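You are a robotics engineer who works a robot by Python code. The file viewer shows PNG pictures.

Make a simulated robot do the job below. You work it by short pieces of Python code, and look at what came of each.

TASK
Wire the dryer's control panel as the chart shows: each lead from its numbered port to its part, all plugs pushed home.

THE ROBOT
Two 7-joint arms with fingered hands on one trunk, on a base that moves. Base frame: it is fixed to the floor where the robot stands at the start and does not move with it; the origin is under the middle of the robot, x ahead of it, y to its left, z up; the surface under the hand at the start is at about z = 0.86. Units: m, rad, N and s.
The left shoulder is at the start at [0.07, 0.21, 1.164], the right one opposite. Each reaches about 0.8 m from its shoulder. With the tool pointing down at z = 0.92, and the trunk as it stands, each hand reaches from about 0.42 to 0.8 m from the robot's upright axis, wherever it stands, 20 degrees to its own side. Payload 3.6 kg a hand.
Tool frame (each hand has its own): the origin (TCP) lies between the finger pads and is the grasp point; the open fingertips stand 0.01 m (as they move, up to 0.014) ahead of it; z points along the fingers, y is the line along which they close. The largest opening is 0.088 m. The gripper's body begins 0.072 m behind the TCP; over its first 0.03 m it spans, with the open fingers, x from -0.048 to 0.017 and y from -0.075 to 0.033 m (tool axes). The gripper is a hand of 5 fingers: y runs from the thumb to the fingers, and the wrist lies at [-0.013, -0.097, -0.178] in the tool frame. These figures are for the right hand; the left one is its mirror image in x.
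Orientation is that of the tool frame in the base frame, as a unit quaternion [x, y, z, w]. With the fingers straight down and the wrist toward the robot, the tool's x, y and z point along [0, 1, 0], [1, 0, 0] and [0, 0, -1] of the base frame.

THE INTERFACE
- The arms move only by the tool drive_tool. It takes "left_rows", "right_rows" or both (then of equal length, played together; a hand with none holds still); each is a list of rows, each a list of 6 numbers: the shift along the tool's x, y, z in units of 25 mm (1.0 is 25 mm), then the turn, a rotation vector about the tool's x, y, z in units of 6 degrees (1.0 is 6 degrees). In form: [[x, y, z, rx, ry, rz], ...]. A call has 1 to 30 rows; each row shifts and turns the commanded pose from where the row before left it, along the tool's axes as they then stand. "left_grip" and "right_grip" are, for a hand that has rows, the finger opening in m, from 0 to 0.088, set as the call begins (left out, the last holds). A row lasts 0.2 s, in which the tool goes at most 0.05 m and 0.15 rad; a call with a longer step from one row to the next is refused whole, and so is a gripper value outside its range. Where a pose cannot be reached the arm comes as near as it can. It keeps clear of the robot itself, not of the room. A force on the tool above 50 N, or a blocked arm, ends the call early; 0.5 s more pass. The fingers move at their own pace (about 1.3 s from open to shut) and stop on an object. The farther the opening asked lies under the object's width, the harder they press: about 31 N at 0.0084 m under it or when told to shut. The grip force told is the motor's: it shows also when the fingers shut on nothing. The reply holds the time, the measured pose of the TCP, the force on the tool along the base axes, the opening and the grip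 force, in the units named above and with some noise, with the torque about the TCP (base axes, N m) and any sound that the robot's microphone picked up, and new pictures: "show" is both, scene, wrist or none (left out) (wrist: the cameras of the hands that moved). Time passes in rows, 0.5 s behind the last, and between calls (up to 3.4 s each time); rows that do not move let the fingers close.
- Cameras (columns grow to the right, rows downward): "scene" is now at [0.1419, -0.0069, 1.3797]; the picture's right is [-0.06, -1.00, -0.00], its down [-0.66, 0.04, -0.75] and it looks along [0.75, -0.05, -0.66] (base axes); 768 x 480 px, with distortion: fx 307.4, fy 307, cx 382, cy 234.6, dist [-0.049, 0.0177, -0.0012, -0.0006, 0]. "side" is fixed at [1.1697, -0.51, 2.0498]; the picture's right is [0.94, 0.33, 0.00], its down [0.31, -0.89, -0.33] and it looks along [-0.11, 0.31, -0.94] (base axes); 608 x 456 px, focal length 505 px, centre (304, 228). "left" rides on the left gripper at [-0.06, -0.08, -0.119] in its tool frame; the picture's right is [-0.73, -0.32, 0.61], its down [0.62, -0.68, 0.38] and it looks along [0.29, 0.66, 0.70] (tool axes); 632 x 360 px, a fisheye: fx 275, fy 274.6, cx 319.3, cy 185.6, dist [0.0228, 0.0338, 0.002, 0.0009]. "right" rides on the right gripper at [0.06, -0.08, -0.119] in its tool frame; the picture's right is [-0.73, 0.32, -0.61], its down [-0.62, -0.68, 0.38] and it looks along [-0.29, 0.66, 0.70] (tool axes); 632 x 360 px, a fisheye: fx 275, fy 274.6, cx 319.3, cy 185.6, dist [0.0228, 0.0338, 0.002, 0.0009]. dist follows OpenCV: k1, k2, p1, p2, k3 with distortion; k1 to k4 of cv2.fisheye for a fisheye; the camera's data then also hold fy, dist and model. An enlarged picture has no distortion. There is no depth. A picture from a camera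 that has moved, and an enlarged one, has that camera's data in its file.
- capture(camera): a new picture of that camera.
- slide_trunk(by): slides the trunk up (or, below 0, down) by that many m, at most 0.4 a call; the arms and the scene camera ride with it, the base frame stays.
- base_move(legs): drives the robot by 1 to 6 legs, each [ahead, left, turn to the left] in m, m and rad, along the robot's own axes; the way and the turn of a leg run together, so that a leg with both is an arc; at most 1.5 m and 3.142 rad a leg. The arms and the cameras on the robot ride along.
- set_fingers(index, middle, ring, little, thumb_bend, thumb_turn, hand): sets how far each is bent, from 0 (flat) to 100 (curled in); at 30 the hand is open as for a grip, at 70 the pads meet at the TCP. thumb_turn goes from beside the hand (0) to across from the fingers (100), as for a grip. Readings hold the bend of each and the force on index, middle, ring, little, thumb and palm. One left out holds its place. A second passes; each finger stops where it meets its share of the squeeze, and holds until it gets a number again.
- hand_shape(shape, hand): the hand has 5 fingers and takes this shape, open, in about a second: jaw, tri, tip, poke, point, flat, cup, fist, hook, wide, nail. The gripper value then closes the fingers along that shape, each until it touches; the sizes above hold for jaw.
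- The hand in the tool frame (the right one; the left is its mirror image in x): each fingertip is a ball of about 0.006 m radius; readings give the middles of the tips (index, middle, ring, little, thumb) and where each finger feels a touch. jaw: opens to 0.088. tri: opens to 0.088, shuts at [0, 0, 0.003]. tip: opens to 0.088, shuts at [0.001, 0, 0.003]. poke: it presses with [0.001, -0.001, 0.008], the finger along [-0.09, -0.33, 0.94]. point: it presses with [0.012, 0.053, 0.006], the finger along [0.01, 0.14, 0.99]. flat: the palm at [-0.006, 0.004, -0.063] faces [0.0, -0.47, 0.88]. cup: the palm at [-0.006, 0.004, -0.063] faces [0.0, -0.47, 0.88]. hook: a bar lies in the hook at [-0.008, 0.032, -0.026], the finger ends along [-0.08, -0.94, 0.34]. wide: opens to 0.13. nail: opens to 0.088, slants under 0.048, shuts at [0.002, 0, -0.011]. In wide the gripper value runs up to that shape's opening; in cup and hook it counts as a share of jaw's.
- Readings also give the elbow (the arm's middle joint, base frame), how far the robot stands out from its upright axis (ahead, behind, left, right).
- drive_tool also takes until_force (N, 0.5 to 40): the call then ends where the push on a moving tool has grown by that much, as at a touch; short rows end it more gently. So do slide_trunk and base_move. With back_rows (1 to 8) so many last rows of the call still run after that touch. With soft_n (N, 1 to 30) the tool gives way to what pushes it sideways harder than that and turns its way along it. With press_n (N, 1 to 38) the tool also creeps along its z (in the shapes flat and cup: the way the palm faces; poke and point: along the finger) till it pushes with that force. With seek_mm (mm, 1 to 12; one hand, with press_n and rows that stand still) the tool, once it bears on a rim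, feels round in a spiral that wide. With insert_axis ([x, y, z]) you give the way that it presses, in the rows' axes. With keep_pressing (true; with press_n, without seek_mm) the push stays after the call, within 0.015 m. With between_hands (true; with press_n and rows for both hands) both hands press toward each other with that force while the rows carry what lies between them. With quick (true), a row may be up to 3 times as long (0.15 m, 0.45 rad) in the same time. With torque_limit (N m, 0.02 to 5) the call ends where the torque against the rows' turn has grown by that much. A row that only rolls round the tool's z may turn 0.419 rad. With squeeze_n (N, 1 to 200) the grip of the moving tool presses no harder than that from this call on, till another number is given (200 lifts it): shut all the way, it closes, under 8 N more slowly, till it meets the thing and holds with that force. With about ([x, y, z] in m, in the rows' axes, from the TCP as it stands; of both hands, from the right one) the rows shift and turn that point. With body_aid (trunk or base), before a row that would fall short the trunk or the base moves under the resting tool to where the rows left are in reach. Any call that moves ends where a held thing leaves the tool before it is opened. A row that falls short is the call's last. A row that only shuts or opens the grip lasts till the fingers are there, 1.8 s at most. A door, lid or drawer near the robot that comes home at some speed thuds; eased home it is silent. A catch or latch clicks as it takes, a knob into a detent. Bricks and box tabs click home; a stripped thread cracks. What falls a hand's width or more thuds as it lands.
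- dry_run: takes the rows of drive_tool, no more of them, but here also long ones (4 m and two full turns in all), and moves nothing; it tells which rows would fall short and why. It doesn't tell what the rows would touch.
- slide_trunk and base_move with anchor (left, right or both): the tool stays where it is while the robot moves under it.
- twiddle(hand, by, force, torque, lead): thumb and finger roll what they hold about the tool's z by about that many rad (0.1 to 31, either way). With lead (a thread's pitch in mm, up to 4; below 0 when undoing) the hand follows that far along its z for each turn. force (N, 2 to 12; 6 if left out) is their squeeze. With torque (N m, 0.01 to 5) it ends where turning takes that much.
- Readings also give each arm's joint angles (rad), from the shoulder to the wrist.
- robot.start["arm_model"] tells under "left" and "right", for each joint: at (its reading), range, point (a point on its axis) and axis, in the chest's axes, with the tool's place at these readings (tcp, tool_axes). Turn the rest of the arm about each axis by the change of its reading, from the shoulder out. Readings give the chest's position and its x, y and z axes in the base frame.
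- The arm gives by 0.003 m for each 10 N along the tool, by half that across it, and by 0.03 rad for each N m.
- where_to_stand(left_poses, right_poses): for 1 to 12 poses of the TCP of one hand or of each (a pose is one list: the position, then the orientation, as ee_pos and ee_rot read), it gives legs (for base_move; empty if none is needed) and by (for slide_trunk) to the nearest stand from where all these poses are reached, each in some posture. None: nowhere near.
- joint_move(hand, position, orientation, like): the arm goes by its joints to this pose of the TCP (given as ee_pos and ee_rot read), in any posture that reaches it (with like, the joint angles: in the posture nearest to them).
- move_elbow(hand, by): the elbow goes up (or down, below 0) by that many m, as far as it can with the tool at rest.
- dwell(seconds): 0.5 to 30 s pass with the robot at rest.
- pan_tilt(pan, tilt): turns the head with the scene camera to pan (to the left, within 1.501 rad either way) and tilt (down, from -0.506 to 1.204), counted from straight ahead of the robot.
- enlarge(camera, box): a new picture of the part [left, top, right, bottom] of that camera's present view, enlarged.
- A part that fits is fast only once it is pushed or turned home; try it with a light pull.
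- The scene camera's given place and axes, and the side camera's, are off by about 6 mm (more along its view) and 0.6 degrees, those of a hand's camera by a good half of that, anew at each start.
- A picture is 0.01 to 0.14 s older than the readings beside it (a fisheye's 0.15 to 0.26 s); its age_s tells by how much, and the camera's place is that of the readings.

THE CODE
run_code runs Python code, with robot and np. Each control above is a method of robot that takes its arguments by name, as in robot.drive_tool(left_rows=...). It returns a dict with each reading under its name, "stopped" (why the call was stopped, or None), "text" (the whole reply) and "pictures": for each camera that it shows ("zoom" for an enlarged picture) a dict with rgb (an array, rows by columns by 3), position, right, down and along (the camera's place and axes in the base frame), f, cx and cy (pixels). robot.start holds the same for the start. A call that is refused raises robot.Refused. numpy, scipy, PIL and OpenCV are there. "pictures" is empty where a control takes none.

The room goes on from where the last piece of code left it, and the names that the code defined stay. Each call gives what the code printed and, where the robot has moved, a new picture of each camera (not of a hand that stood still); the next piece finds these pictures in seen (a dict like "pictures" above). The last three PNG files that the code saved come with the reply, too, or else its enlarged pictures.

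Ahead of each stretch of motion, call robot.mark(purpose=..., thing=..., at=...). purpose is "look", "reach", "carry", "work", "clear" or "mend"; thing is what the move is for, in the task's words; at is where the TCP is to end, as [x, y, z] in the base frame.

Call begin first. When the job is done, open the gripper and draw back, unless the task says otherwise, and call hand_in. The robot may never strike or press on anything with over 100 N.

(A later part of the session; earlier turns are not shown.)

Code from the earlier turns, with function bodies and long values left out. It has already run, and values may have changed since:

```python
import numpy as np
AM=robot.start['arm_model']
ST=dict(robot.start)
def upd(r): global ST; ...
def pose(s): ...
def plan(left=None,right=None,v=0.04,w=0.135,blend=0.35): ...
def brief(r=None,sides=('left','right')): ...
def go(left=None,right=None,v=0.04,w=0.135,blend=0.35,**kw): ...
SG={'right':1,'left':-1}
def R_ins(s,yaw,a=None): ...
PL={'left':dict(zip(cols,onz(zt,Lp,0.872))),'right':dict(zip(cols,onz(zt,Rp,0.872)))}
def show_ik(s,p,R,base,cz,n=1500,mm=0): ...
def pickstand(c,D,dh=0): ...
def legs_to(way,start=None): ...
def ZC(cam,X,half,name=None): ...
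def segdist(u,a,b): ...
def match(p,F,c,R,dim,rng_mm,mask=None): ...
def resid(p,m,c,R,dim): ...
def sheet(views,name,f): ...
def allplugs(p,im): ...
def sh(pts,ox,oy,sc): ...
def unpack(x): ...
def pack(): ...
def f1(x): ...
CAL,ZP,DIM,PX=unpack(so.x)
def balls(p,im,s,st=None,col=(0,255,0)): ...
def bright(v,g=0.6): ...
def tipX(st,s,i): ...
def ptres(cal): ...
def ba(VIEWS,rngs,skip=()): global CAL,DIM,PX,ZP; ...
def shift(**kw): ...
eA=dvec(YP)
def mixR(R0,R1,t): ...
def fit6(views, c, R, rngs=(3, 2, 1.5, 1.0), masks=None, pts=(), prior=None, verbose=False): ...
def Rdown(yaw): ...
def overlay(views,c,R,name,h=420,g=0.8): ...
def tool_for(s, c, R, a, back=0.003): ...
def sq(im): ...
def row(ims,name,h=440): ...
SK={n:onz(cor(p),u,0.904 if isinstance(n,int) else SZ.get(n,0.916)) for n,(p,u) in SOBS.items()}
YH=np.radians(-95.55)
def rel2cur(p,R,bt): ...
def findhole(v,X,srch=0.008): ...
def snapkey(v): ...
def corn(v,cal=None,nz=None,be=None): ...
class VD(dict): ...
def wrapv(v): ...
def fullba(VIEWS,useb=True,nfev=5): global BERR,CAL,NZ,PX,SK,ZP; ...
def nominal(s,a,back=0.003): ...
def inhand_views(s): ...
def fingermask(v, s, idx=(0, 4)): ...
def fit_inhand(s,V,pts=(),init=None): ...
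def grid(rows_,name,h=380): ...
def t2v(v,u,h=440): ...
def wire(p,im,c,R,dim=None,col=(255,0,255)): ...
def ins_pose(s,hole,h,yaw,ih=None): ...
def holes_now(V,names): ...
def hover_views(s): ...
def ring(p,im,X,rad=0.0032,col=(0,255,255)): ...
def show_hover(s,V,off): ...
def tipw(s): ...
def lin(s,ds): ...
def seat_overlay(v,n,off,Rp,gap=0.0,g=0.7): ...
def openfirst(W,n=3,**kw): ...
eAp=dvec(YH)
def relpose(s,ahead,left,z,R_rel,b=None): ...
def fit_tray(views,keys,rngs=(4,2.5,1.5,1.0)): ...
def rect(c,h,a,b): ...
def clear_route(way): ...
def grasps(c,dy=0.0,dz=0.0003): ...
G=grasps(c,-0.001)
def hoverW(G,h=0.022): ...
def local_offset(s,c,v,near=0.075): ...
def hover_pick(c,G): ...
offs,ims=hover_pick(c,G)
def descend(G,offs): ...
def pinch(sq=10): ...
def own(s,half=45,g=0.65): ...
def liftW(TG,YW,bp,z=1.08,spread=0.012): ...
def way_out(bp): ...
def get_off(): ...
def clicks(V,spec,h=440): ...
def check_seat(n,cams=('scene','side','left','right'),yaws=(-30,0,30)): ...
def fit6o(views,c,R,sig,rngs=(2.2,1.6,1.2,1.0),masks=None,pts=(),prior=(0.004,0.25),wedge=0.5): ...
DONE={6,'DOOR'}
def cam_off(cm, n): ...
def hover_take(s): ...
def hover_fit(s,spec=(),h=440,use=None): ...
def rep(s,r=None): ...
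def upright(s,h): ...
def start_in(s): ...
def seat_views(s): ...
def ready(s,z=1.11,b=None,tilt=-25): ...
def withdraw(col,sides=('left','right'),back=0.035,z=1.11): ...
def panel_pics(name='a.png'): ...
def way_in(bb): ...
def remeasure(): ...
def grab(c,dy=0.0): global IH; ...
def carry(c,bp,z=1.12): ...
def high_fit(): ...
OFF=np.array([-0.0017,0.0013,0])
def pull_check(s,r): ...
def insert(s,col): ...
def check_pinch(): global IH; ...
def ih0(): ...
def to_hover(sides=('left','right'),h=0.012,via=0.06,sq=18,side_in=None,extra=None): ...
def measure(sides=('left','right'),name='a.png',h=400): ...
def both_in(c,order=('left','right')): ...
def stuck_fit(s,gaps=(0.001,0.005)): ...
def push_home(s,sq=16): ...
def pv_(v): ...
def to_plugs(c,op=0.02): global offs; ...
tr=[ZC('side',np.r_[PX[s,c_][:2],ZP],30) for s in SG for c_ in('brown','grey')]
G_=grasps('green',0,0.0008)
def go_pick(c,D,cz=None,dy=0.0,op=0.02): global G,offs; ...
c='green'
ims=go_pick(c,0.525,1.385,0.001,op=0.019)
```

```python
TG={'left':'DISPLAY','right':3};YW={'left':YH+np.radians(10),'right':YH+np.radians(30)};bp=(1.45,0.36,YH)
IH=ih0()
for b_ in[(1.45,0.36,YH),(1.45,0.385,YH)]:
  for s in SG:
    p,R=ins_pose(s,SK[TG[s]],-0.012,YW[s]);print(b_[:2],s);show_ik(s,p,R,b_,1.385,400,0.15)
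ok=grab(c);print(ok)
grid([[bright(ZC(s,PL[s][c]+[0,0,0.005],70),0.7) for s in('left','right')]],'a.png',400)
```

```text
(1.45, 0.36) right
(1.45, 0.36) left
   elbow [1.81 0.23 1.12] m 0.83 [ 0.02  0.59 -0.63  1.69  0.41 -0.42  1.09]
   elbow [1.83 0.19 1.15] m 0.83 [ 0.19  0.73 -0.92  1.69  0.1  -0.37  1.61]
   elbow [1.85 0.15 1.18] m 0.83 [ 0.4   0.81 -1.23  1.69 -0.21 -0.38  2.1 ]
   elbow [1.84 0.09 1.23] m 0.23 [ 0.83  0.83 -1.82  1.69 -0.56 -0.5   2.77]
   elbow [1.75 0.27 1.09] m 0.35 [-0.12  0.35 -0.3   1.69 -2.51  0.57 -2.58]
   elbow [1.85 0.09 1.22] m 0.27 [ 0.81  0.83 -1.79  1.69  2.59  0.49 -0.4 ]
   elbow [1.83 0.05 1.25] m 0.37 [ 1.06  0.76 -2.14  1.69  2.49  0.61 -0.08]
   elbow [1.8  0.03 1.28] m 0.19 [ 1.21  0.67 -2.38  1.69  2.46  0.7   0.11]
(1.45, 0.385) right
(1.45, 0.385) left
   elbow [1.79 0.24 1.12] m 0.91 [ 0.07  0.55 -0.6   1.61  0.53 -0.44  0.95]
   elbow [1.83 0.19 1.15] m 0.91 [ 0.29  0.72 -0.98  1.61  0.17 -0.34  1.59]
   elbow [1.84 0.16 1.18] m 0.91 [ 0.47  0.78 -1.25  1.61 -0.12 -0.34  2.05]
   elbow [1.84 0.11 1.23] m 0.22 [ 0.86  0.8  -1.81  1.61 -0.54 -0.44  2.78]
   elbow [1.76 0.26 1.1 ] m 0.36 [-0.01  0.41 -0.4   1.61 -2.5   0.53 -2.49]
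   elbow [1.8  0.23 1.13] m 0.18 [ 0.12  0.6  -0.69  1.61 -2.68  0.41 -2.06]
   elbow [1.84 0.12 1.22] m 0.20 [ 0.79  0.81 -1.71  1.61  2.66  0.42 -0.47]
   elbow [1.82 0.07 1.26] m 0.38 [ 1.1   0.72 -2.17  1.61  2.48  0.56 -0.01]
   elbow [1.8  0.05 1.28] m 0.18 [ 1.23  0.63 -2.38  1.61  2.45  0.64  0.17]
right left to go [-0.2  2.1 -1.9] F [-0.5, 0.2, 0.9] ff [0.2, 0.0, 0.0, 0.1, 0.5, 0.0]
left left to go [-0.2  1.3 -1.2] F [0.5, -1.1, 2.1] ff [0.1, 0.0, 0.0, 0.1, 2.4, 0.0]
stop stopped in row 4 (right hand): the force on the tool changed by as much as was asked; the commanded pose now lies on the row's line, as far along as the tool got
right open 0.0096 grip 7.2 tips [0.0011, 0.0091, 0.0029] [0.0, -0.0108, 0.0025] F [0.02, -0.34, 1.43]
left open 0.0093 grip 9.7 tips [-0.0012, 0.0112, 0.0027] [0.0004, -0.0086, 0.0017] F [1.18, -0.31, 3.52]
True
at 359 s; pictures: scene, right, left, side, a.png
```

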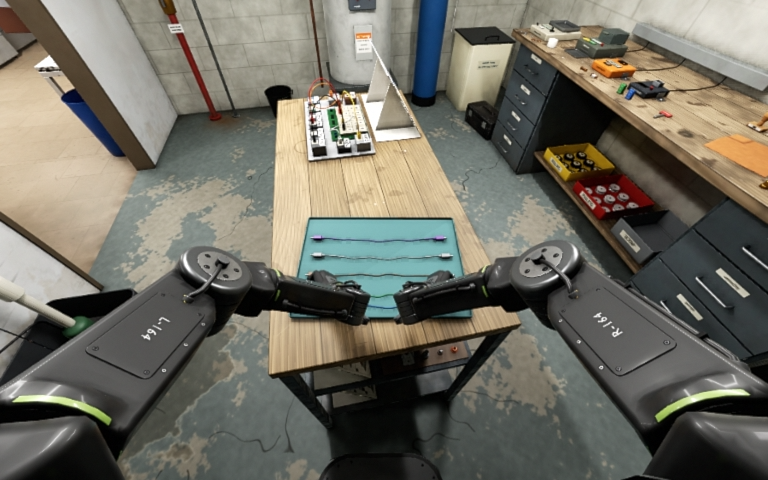

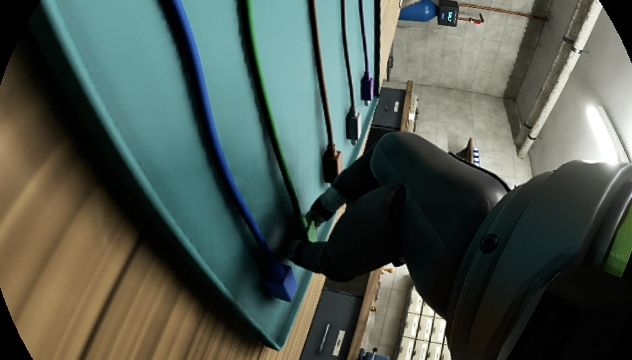

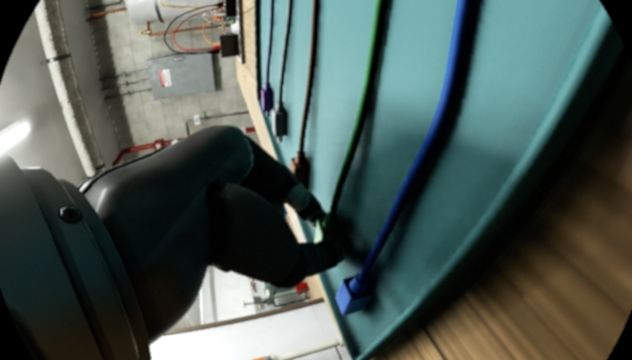

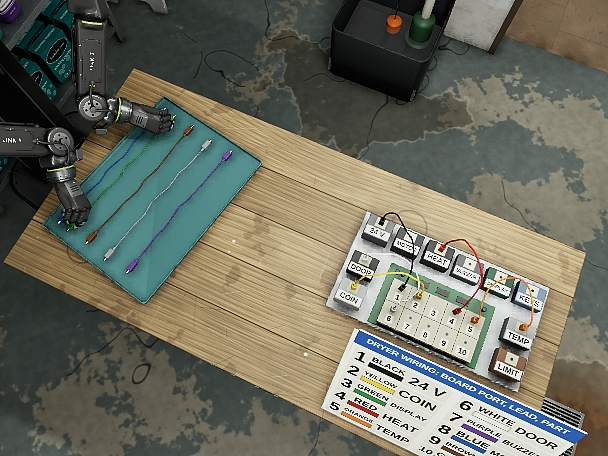

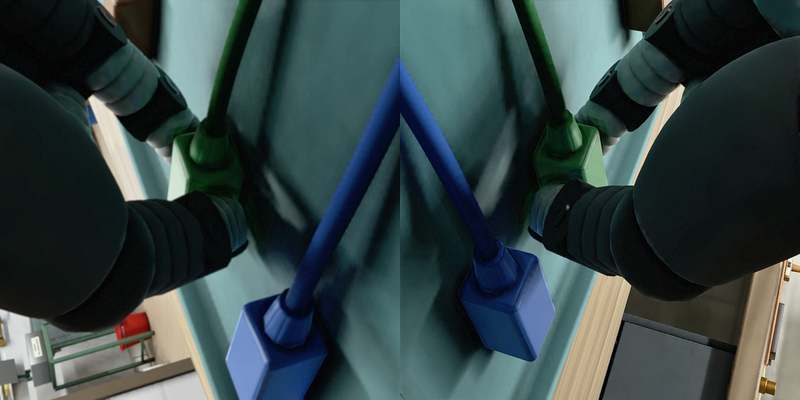

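```python
IH=ih0()
for b_,cz in[((1.45,0.36,YH),1.30),((1.45,0.385,YH),1.30),((1.43,0.385,YH),1.30)]:
  for s in SG:
    p,R=ins_pose(s,SK[TG[s]],-0.012,YW[s]);print(b_[:2],s);show_ik(s,p,R,b_,cz,400,0.3)
W=liftW(TG,YW,(1.44,0.36,YH),1.14);print(robot.dry_run(**plan(**W,v=0.035))['text'])
```

```text
(1.45, 0.36) right
   elbow [1.19 0.11 1.07] m 0.34 [ 0.66  0.11 -0.43  0.93  1.21 -1.07 -0.26]
   elbow [1.14 0.08 1.12] m 0.68 [ 0.9   0.34 -1.18  0.93  1.89 -0.73 -0.25]
   elbow [1.13 0.05 1.17] m 0.37 [ 1.15  0.37 -1.76  0.93 -0.55  0.53  2.63]
   elbow [1.13 0.04 1.2 ] m 0.56 [ 1.25  0.33 -2.01  0.93 -0.16  0.5   2.42]
   elbow [1.13 0.07 1.14] m 0.76 [ 0.98  0.36 -1.37  0.93  2.1  -0.65 -0.31]
(1.45, 0.36) left
   elbow [1.79 0.26 1.02] m 0.54 [-0.09  0.48 -0.33  1.98  0.51 -0.77  0.87]
   elbow [1.85 0.2  1.07] m 0.54 [ 0.12  0.78 -0.71  1.98  0.34 -0.62  1.38]
   elbow [1.87 0.17 1.1 ] m 0.54 [ 0.31  0.9  -0.97  1.98  0.19 -0.57  1.69]
   elbow [1.88 0.15 1.13] m 0.54 [ 0.47  0.95 -1.17  1.98  0.08 -0.56  1.9 ]
   elbow [1.88 0.1  1.18] m 0.54 [ 0.94  0.98 -1.76  1.98 -0.2  -0.57  2.44]
(1.45, 0.385) right
   elbow [1.18 0.09 1.12] m 0.54 [ 0.89  0.19 -0.93  0.68  1.74 -0.87 -0.36]
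   elbow [1.17 0.09 1.13] m 0.57 [ 0.92  0.21 -1.03  0.68  1.84 -0.84 -0.37]
   elbow [1.16 0.06 1.18] m 0.57 [ 1.21  0.23 -1.96  0.68 -0.18  0.63  2.43]
   elbow [1.16 0.08 1.15] m 0.65 [ 1.02  0.25 -1.38  0.68  2.21 -0.74 -0.45]
(1.45, 0.385) left
   elbow [1.78 0.26 1.02] m 0.61 [-0.01  0.49 -0.36  1.9   0.55 -0.77  0.86]
   elbow [1.84 0.22 1.07] m 0.61 [ 0.18  0.74 -0.7   1.9   0.43 -0.62  1.29]
   elbow [1.87 0.17 1.11] m 0.61 [ 0.45  0.89 -1.08  1.9   0.23 -0.54  1.73]
   elbow [1.87 0.16 1.13] m 0.61 [ 0.55  0.92 -1.22  1.9   0.15 -0.52  1.87]
   elbow [1.87 0.11 1.18] m 0.61 [ 0.96  0.95 -1.73  1.9  -0.13 -0.52  2.39]
(1.43, 0.385) right
   elbow [1.17 0.09 1.12] m 0.56 [ 0.9   0.16 -0.96  0.68  1.74 -0.84 -0.34]
   elbow [1.16 0.09 1.13] m 0.58 [ 0.94  0.18 -1.1   0.68  1.89 -0.79 -0.35]
   elbow [1.16 0.06 1.18] m 0.56 [ 1.22  0.19 -1.99  0.68 -0.16  0.6   2.44]
   elbow [1.15 0.08 1.15] m 0.62 [ 1.04  0.21 -1.43  0.68  2.25 -0.7  -0.43]
(1.43, 0.385) left
   elbow [1.77 0.27 1.02] m 0.61 [-0.04  0.49 -0.29  1.9   0.63 -0.77  0.77]
   elbow [1.83 0.22 1.07] m 0.61 [ 0.13  0.77 -0.64  1.9   0.5  -0.59  1.22]
   elbow [1.86 0.18 1.12] m 0.61 [ 0.42  0.94 -1.05  1.9   0.26 -0.49  1.7 ]
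   elbow [1.86 0.18 1.13] m 0.61 [ 0.45  0.95 -1.08  1.9   0.25 -0.48  1.73]
   elbow [1.86 0.13 1.18] m 0.61 [ 0.87  1.   -1.62  1.9  -0.08 -0.46  2.29]
   elbow [1.73 0.28 1.01] m 0.36 [-0.08  0.33 -0.14  1.9  -2.5   0.88 -2.56]
   elbow [1.78 0.26 1.03] m 0.34 [-0.02  0.54 -0.34  1.9  -2.52  0.74 -2.31]
every row is in reach
left fingertips at the last pose, as now bent (base frame): [[0.52, 0.006, 1.136], [0.511, 0.047, 1.168], [0.509, 0.061, 1.162], [0.51, 0.072, 1.159], [0.5, 0.01, 1.137]]
right fingertips at the last pose, as now bent (base frame): [[0.596, -0.153, 1.137], [0.594, -0.194, 1.169], [0.594, -0.208, 1.164], [0.596, -0.218, 1.161], [0.577, -0.159, 1.137]]
at 359 s; pictures: scene, side
```

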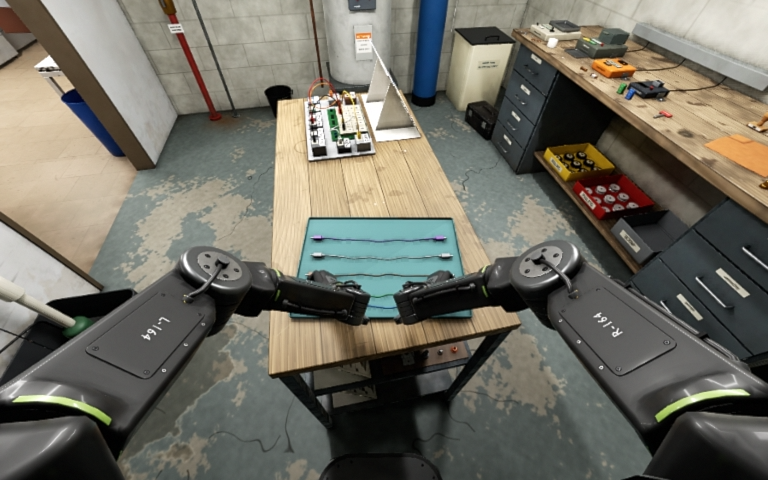

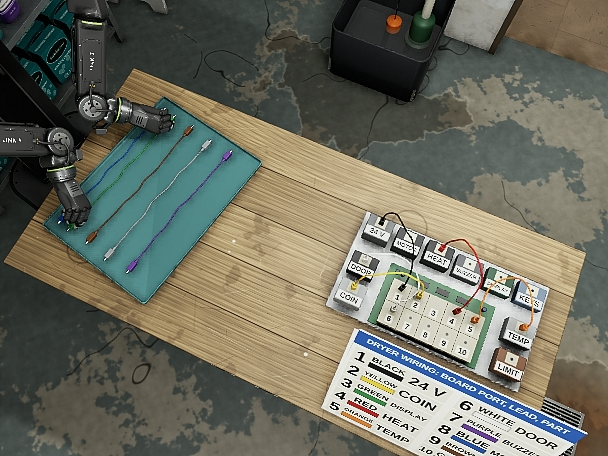

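```python
bp=(1.45,0.355,YH)
carry(c,bp,1.19);IH=ih0()
r=upd(robot.slide_trunk(by=1.305-ST['chest position'][2]));brief(r)
panel_pics('a.png')
for s in SG: print(s,ST[s+'_fingertips'][0],ST[s+'_fingertips'][4],pose(s)[0].round(3))
```

```text
left pos [0.503  0.0029 1.1886] F [-0.2, -0.6, 0.4] open 0.0099 grip 4.4 ff [4.0, 0.0, 0.0, 0.1, 4.0, 0.1] q [1.44, 1.223, -1.731, 2.423, 0.529, -0.773, 2.056]
right pos [ 0.5814 -0.1662  1.1876] F [0.1, 0.1, 0.2] open 0.0089 grip 4.2 ff [3.8, 0.0, 0.0, 0.0, 3.8, 0.1] q [1.99, 0.391, -2.527, 1.48, 0.483, 0.447, 2.304]
t 364.4 base [0.0372, 0.0085, -0.283] chest [0.0457, 0.012, 1.3842]
{'leg': 0.095, 'tub': 0.167, 'shelf': 0.035, 'top': 0.065}
None [1.4557, 0.3617, -1.664] None
left pos [ 1.5352 -0.0956  1.1073] F [0.6, 0.2, 0.2] open 0.0099 grip 4.6 ff [3.9, 0.1, 0.0, 0.0, 3.8, 0.0] q [1.443, 1.227, -1.735, 2.423, 0.527, -0.771, 2.058]
right pos [ 1.3842 -0.2024  1.1068] F [-0.6, 0.7, 0.0] open 0.0098 grip 5.0 ff [3.6, 0.0, 0.0, 0.0, 3.7, 0.0] q [1.993, 0.393, -2.531, 1.484, 0.49, 0.447, 2.299]
t 377.1 base [1.4557, 0.3617, -1.664] chest [1.4535, 0.3569, 1.3037]
right [0.0012, 0.0091, 0.0033] [-0.0001, -0.0111, 0.0024] [ 1.384 -0.202  1.107]
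left [-0.0012, 0.0112, 0.0027] [0.0003, -0.0096, 0.0021] [ 1.535 -0.096  1.107]
at 377 s; pictures: scene, right, left, side, a.png
```

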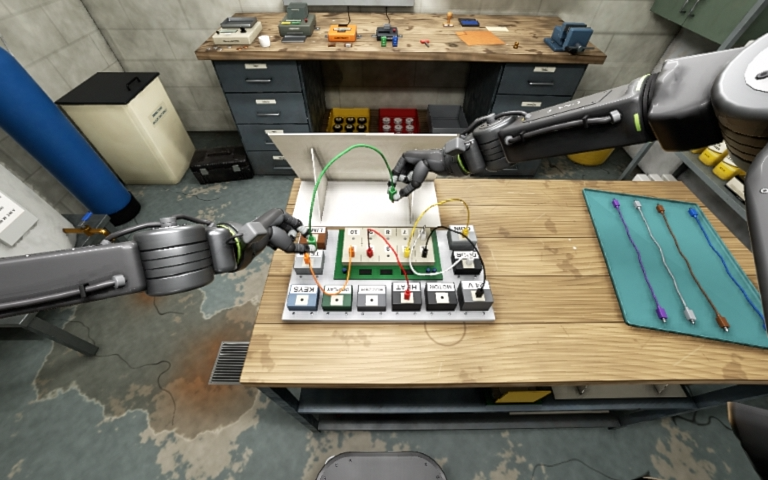

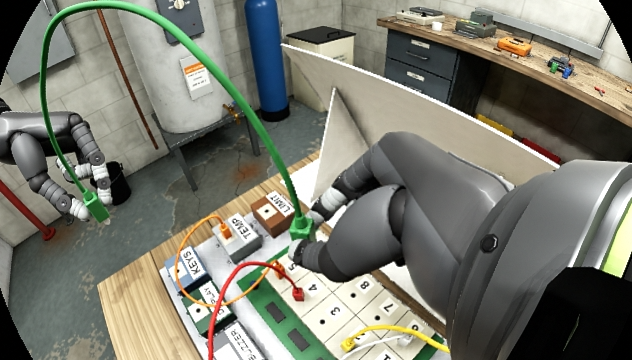

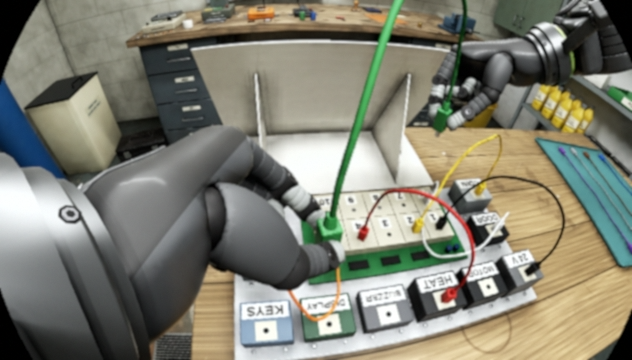

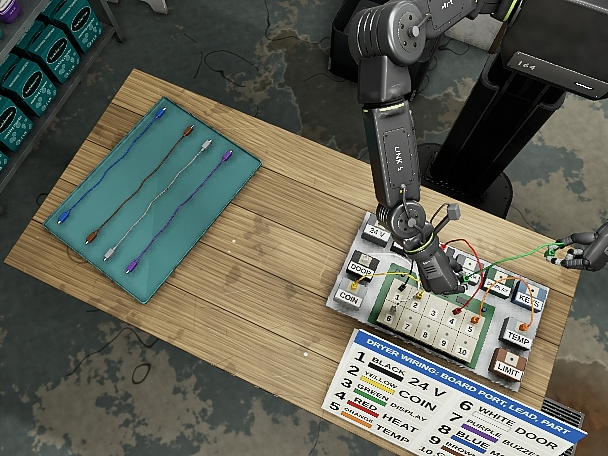

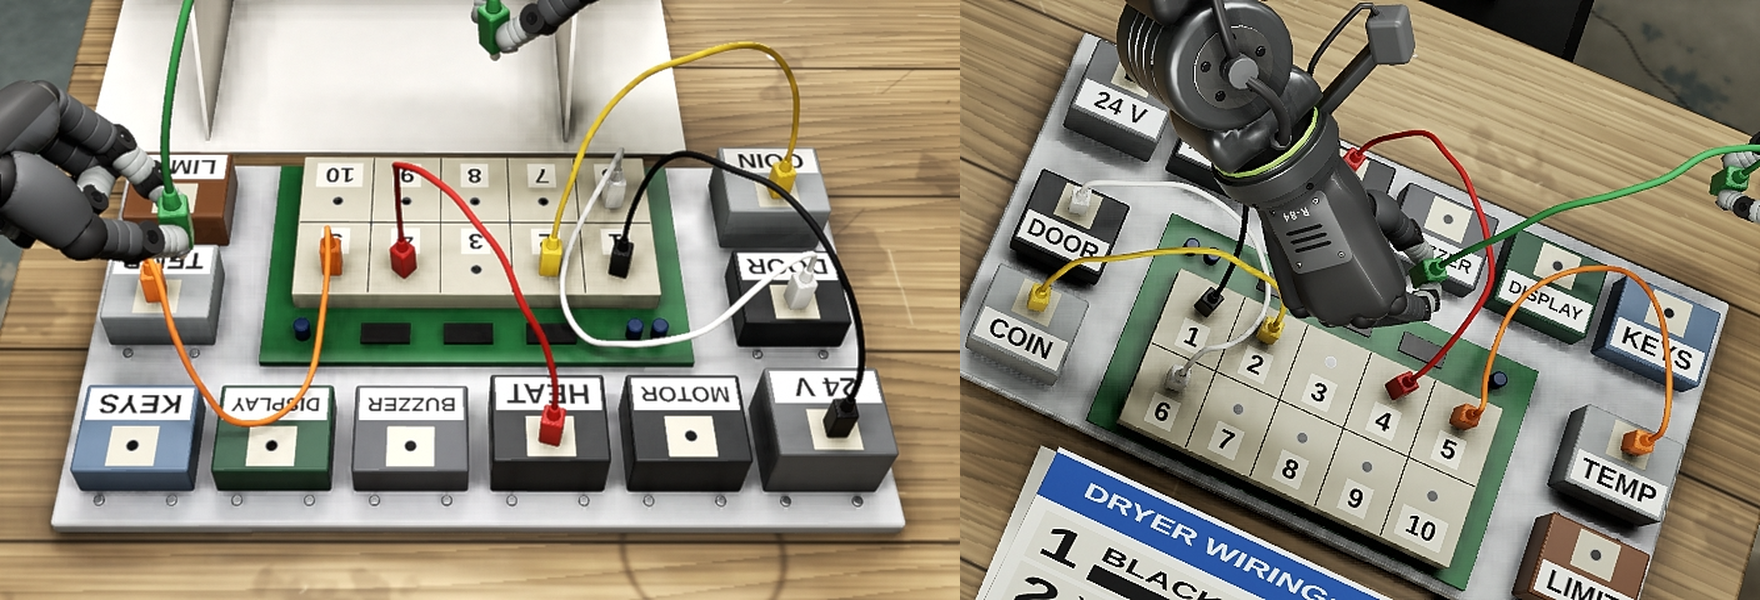

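```python
X3=SK[3]+OFF
W={'right':[ins_pose('right',X3+0.04*eAp,0.13,YW['right']),ins_pose('right',X3+0.045*eAp,0.065,YW['right']),ins_pose('right',X3+0.012*eAp,0.028,YW['right']),ins_pose('right',X3,0.012,YW['right'])],
   'left':[ins_pose('left',SK['DISPLAY']+OFF-0.015*eAp,0.06,YW['left']),ins_pose('left',SK['DISPLAY']+OFF-0.015*eAp,0.02,YW['left']),ins_pose('left',SK['DISPLAY']+OFF,0.012,YW['left'])]}
d=robot.dry_run(**plan(**W,v=0.025))['text'];print(d[:300]);assert d.startswith('every')
r=go(**W,v=0.025,squeeze_n=18,until_force=6);brief(r);measure()
```

```text
every row is in reach
left fingertips at the last pose, as now bent (base frame): [[1.515, -0.111, 0.933], [1.553, -0.094, 0.965], [1.568, -0.092, 0.961], [1.578, -0.09, 0.958], [1.514, -0.09, 0.933]]
right fingertips at the last pose, as now bent (base frame): [[1.393, -0.222, 0.931], [1.352, -0.22
left pos [ 1.5168 -0.0989  0.9326] F [-1.1, -0.8, 0.5] open 0.0086 grip 8.4 ff [7.3, 0.0, 0.0, 0.0, 7.3, 0.0] q [0.965, 0.991, -1.747, 2.054, -0.126, -0.627, 2.372]
right pos [ 1.3851 -0.2157  0.9335] F [0.0, -1.3, 0.5] open 0.0092 grip 8.0 ff [7.2, 0.1, 0.0, 0.0, 7.2, 0.0] q [1.421, 0.353, -2.253, 1.068, 0.232, 0.45, 2.218]
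t 385.9 base [1.4557, 0.3617, -1.664] chest [1.4533, 0.3565, 1.304]
left DISPLAY tip-hole [1.6 2.1 9.9] axis [ 0.058  0.05  -0.997] ih [0.2 2.4 4.8] cost 2.0 offs [('left', [-2.1, -1.2], 3), ('scene', [-3.0, 2.5], 1), ('right', [-4.9, 1.3], 3)] [[0.1, -0.1], [-0.1, 0.1], [0.1, 0.0]]
right 3 tip-hole [-2.  -2.1 14.7] axis [-0.068 -0.02  -0.998] ih [-1.5 -4.4  4. ] cost 2.8 offs [('right', [-5.2, 3.3], 1), ('scene', [-3.1, 2.7], 4), ('left', [-2.3, -1.1], 3)] [[-0.0, 0.2], [-0.2, -0.4], [0.1, 0.2]]
at 386 s; pictures: scene, right, left, side, a.png
```

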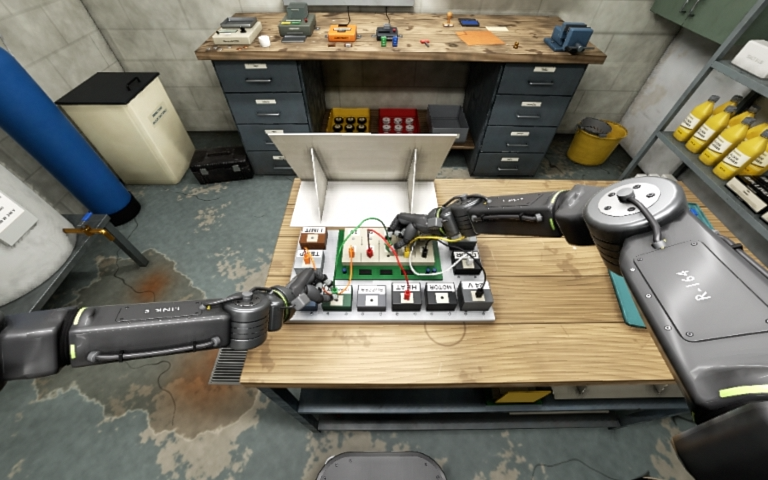

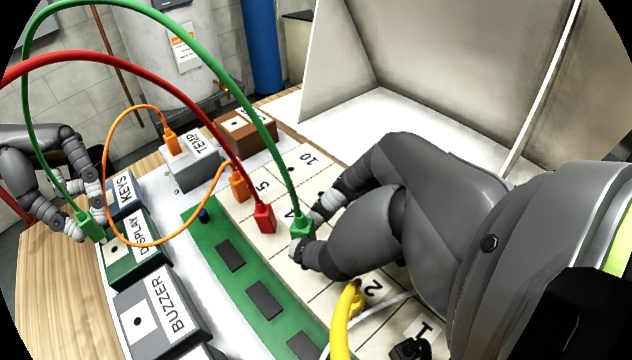

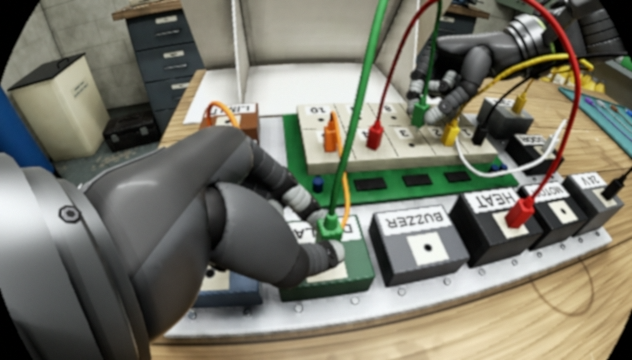

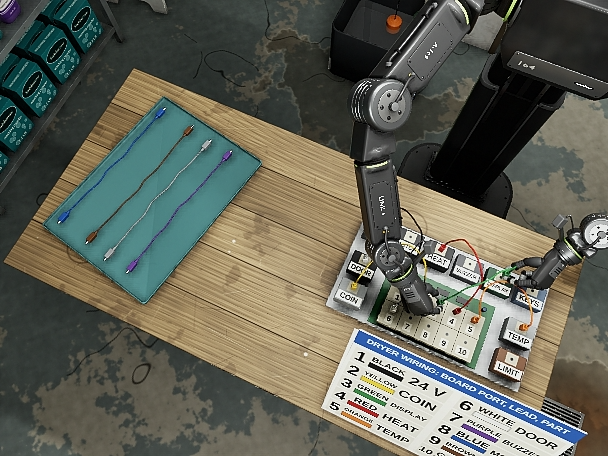

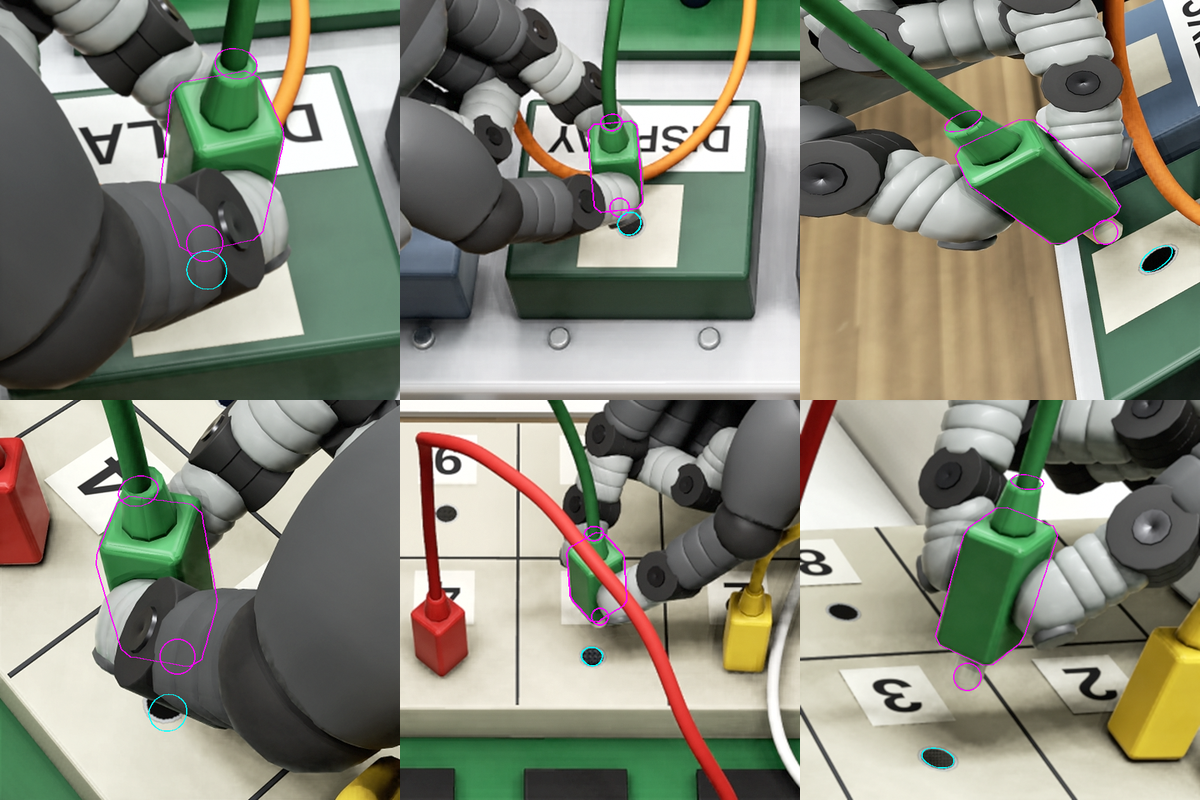

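```python
ok=both_in(c);print(ok,DONE)
```

```text
left tip-hole [-1.3 -1.5 -3.6] F [-0.4, 1.3, 3.1] grip 18.3 tips [-0.0015, 0.0064, 0.003] [-0.0003, -0.008, 0.0017] stop stopped in row 6 (left HEARD None
  left tip-hole [  0.8   0.9 -12.2] F [0.81, -0.05, 16.92] grip 16.0 tips [-0.0003, 0.008, 0.0032] [-0.0008, -0.0069, 0.0023] stop  HEARD snap
  left tip-hole [-1.8  2.  -7.6] F [-0.43, 0.29, -5.36] grip 15.6 tips [-0.0003, 0.008, 0.0032] [0.002, -0.0078, 0.0016] stop  HEARD None
DISPLAY pull -5.4
  right tip-hole [-0.2 -0.2 -2.4] F [0.2, 1.1, 0.3] grip 14.1 tips [0.0029, 0.0085, 0.0023] [0.001, -0.0106, 0.0018] stop stopped in row 6 (righ HEARD None
  right tip-hole [ -0.7   1.3 -12.8] F [-0.3, -1.09, 14.56] grip 15.8 tips [0.0017, 0.0081, 0.0033] [0.0015, -0.0103, 0.002] stop  HEARD snap
  right tip-hole [-0.3  3.4 -8.2] F [0.56, -0.88, -6.09] grip 16.1 tips [0.0017, 0.0083, 0.0034] [-0.0025, -0.0094, 0.0022] stop  HEARD None
3 pull -6.1
True {1, 2, 'HEAT', 'TEMP', 5, 6, 4, 'DISPLAY', 3, '24V', 'COIN', 'DOOR'}
at 397 s; pictures: scene, right, left, side, b.png
```

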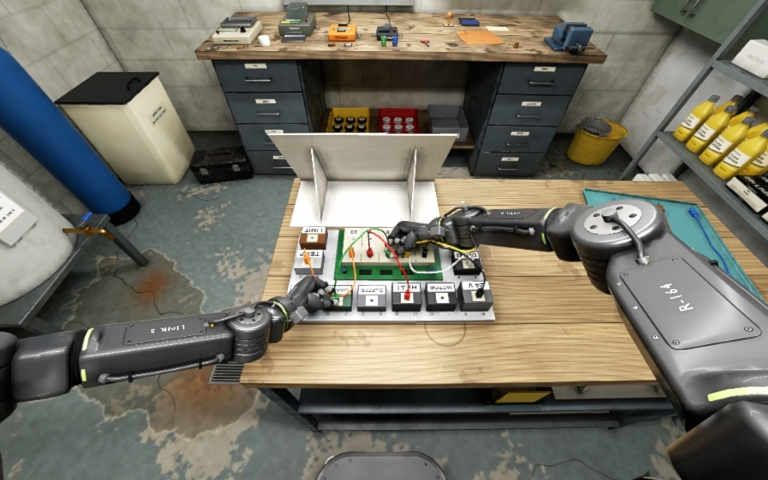

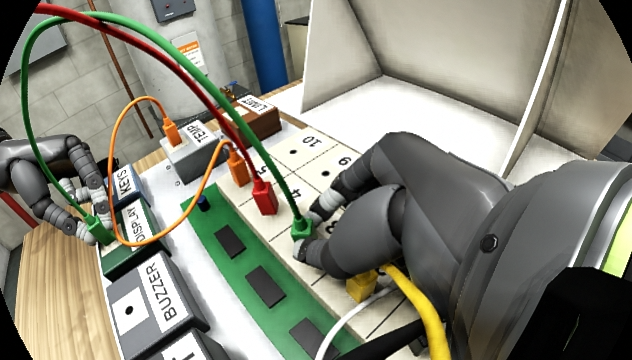

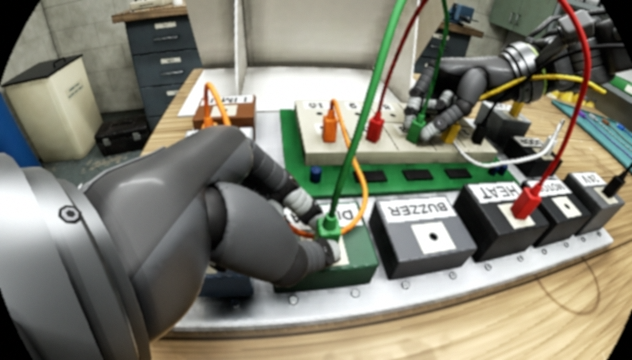

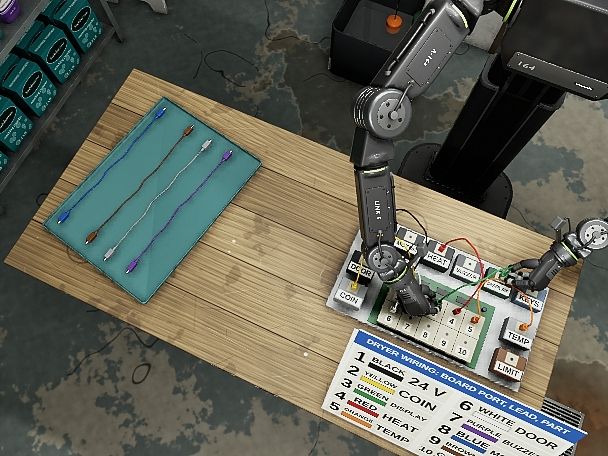

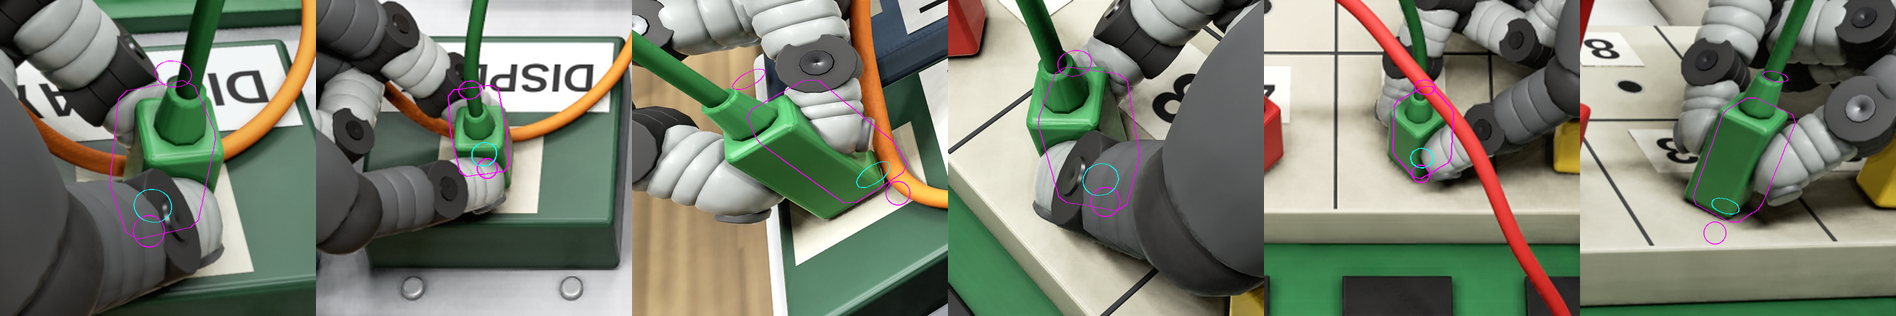

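```python
X=np.array([1.29,-0.17,1.02])
grid([[bright(ZC('scene',X,55),0.7),bright(ZC('left',X,70),0.7),bright(ZC('side',X,50),0.7)]],'a.png',520)
```

```text
at 397 s; pictures: a.png
```

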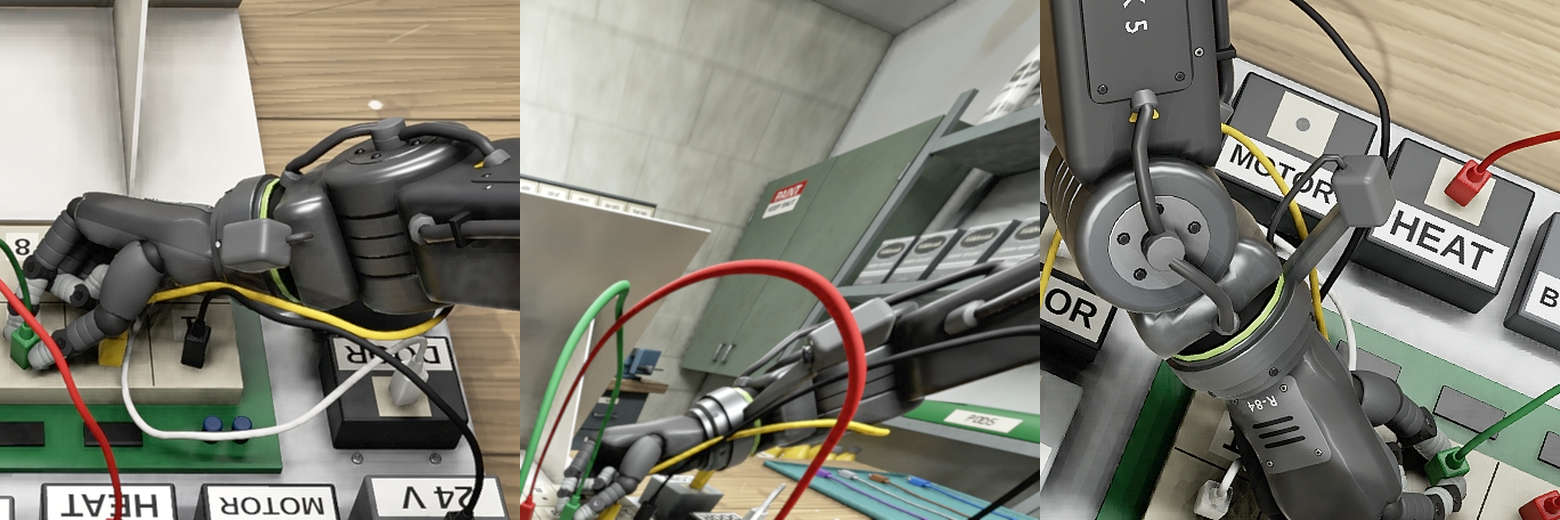

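```python
withdraw(c,z=1.125);panel_pics('a.png');ims=remeasure();grid([ims],'b.png',400)
```

```text
Traceback (most recent call last):
  File "code116", line 1, in <module>
    withdraw(c,z=1.125);panel_pics('a.png');ims=remeasure();grid([ims],'b.png',400)
    ~~~~~~~~^^^^^^^^^^^
  File "code71", line 10, in withdraw
    d=robot.dry_run(**plan(**W,v=0.03))['text'];assert d.startswith('every'),d
                                                       ~~~~~~~~~~~~^^^^^^^^^
AssertionError: right hand would fall short: row 9, 10, 11 (row 9: joint 3, 7 at its end (1 is at the shoulder); short by 0.024 m and 0.07 rad; another posture of the arm reaches the last pose; with body_aid the robot looks for a place from which the rows are in reach)
left fingertips at the last pose, as now bent (base frame): [[1.569, -0.238, 1.124], [1.599, -0.231, 1.167], [1.615, -0.231, 1.167], [1.626, -0.23, 1.167], [1.574, -0.223, 1.123]]
right fingertips at the last pose, as now bent (base frame): [[1.234, -0.209, 1.124], [1.205, -0.195, 1.168], [1.189, -0.193, 1.167], [1.18, -0.191, 1.167], [1.232, -0.191, 1.124]]
at 397 s; pictures: scene, side
```

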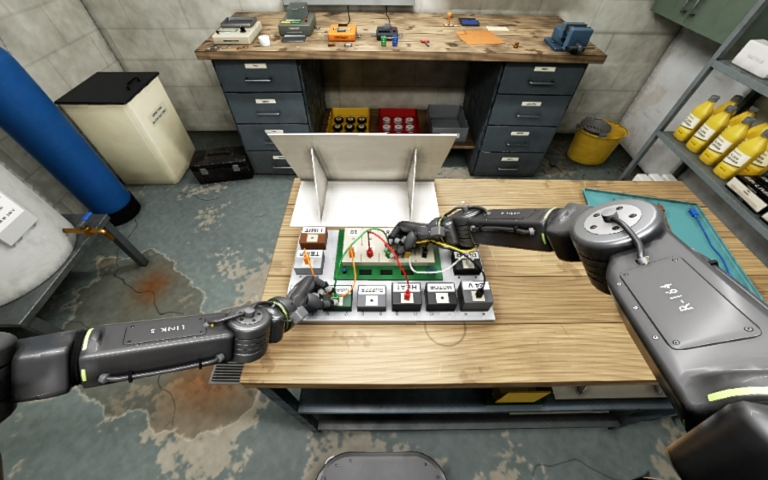

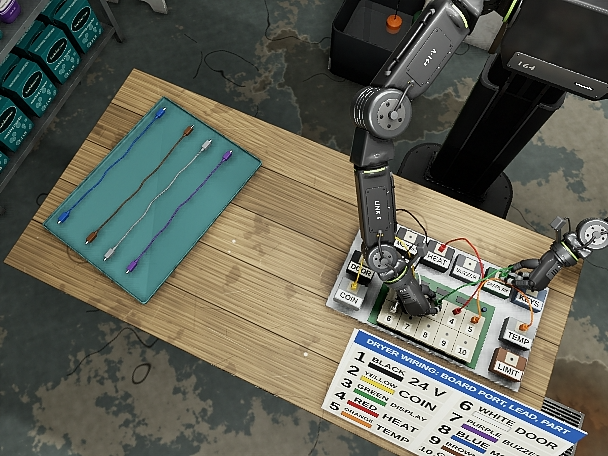

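```python
def wd_paths(s,z=1.125,back=0.035,yw=0,tl=42,zz=0.17,fr=0.5):
    p,R=pose(s);hz=-R[:,2]*[1,1,0];hz/=np.linalg.norm(hz);rd=ready(s,z)
    Rm=R_ins(s,YH+np.radians(yw),np.radians(tl))
    pm=(p*(1-fr)+rd[0]*fr)*[1,1,0]+[0,0,p[2]+zz]
    return [(p+hz*back*0.5+[0,0,0.03],R),(p+hz*back*1.0+[0,0,0.09],mixR(R,Rm,0.35)),(pm,Rm),rd]
for yw,tl in((0,42),(-10,42),(0,50),(-10,50),(0,35),(-15,35)):
    W={'right':wd_paths('right',yw=yw,tl=tl)}
    print(yw,tl,robot.dry_run(**plan(**W,v=0.03))['text'][:130].replace('\n',' '))
```

```text
0 42 every row is in reach right fingertips at the last pose, as now bent (base frame): [[1.234, -0.209, 1.124], [1.205, -0.195, 1.169]
-10 42 every row is in reach right fingertips at the last pose, as now bent (base frame): [[1.234, -0.209, 1.124], [1.206, -0.195, 1.168]
0 50 every row is in reach right fingertips at the last pose, as now bent (base frame): [[1.234, -0.209, 1.124], [1.205, -0.195, 1.169]
-10 50 every row is in reach right fingertips at the last pose, as now bent (base frame): [[1.234, -0.209, 1.124], [1.205, -0.195, 1.168]
0 35 every row is in reach right fingertips at the last pose, as now bent (base frame): [[1.234, -0.209, 1.124], [1.206, -0.195, 1.169]
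-15 35 every row is in reach right fingertips at the last pose, as now bent (base frame): [[1.234, -0.209, 1.124], [1.206, -0.195, 1.168]
at 397 s; pictures: scene, side
```

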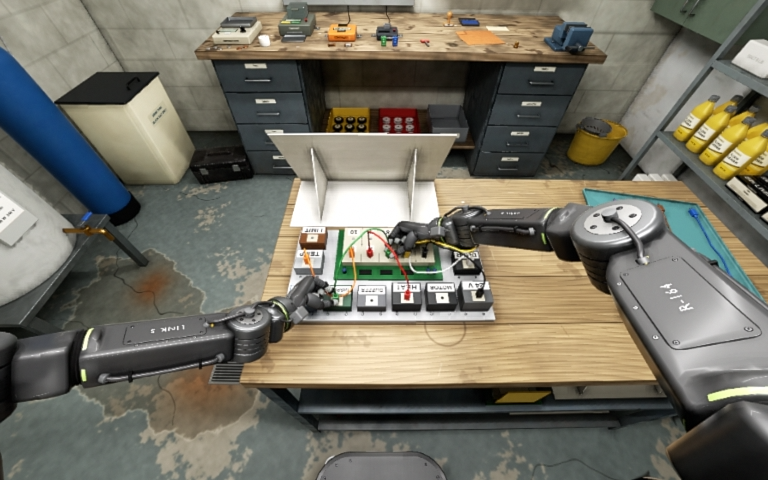

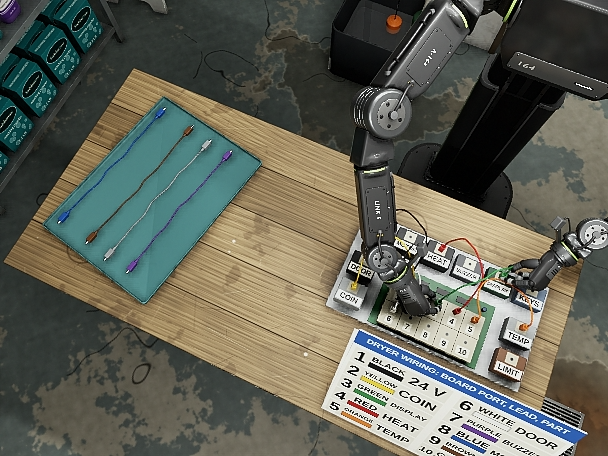

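```python
def withdraw(col,sides=('left','right'),back=0.035,z=1.125,own=None):
    W={}
    for s in sides:
        p,R=pose(s);hz=-R[:,2]*[1,1,0];hz/=np.linalg.norm(hz)
        rd=ready(s,z)
        W[s]=[(p+hz*back*0.5+[0,0,0.03],R),(p+hz*back*1.2+[0,0,0.11],mixR(R,rd[1],0.3)),rd]
        if ST[s+'_joint angles'][5]>0: W[s]=wd_paths(s,z,back,zz=0.18)
        if own and s in own: W[s]=own[s]
    d=robot.dry_run(**plan(**W,v=0.03))['text'];assert d.startswith('every'),d
    robot.mark(purpose='clear',thing=col+' lead',at=W[sides[0]][-1][0].tolist())
    r=openfirst(W,n=2,v=0.03,**{s+'_grip':0.024 for s in sides});brief(r,sides);return r
withdraw(c,z=1.125);panel_pics('a.png');ims=remeasure();grid([ims],'b.png',400)
```

```text
left pos [ 1.5725 -0.2311  1.126 ] F [0.2, -0.8, -0.5] open 0.0247 grip 0.1 ff [0.0, 0.0, 0.0, 0.1, 0.1, 0.0] q [1.799, 0.97, -1.939, 1.831, 1.29, -0.656, 1.18]
right pos [ 1.2317 -0.199   1.1274] F [0.9, 0.1, 0.0] open 0.0257 grip 0.1 ff [0.0, 0.0, 0.1, 0.0, 0.0, 0.0] q [2.222, 0.764, -2.541, 1.843, 1.377, -0.312, 1.375]
t 402.6 base [1.4557, 0.3617, -1.664] chest [1.4538, 0.3555, 1.3046]
('right', 'blue') moved [-0.   0.1] hd -106.4; ('right', 'brown') moved [-0. -0.] hd -106.7; ('right', 'grey') moved [-0.  0.] hd -105.2; ('right', 'purple') moved [0. 0.] hd -105.2; ('left', 'blue') moved [-0. -0.] hd 72.7; ('left', 'brown') moved [-0. -0.] hd 73.4; ('left', 'grey') moved [-0.  0.] hd 72.1; ('left', 'purple') moved [ 0. -0.] hd 73.0;
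at 403 s; pictures: scene, right, left, side, a.png, b.png
```

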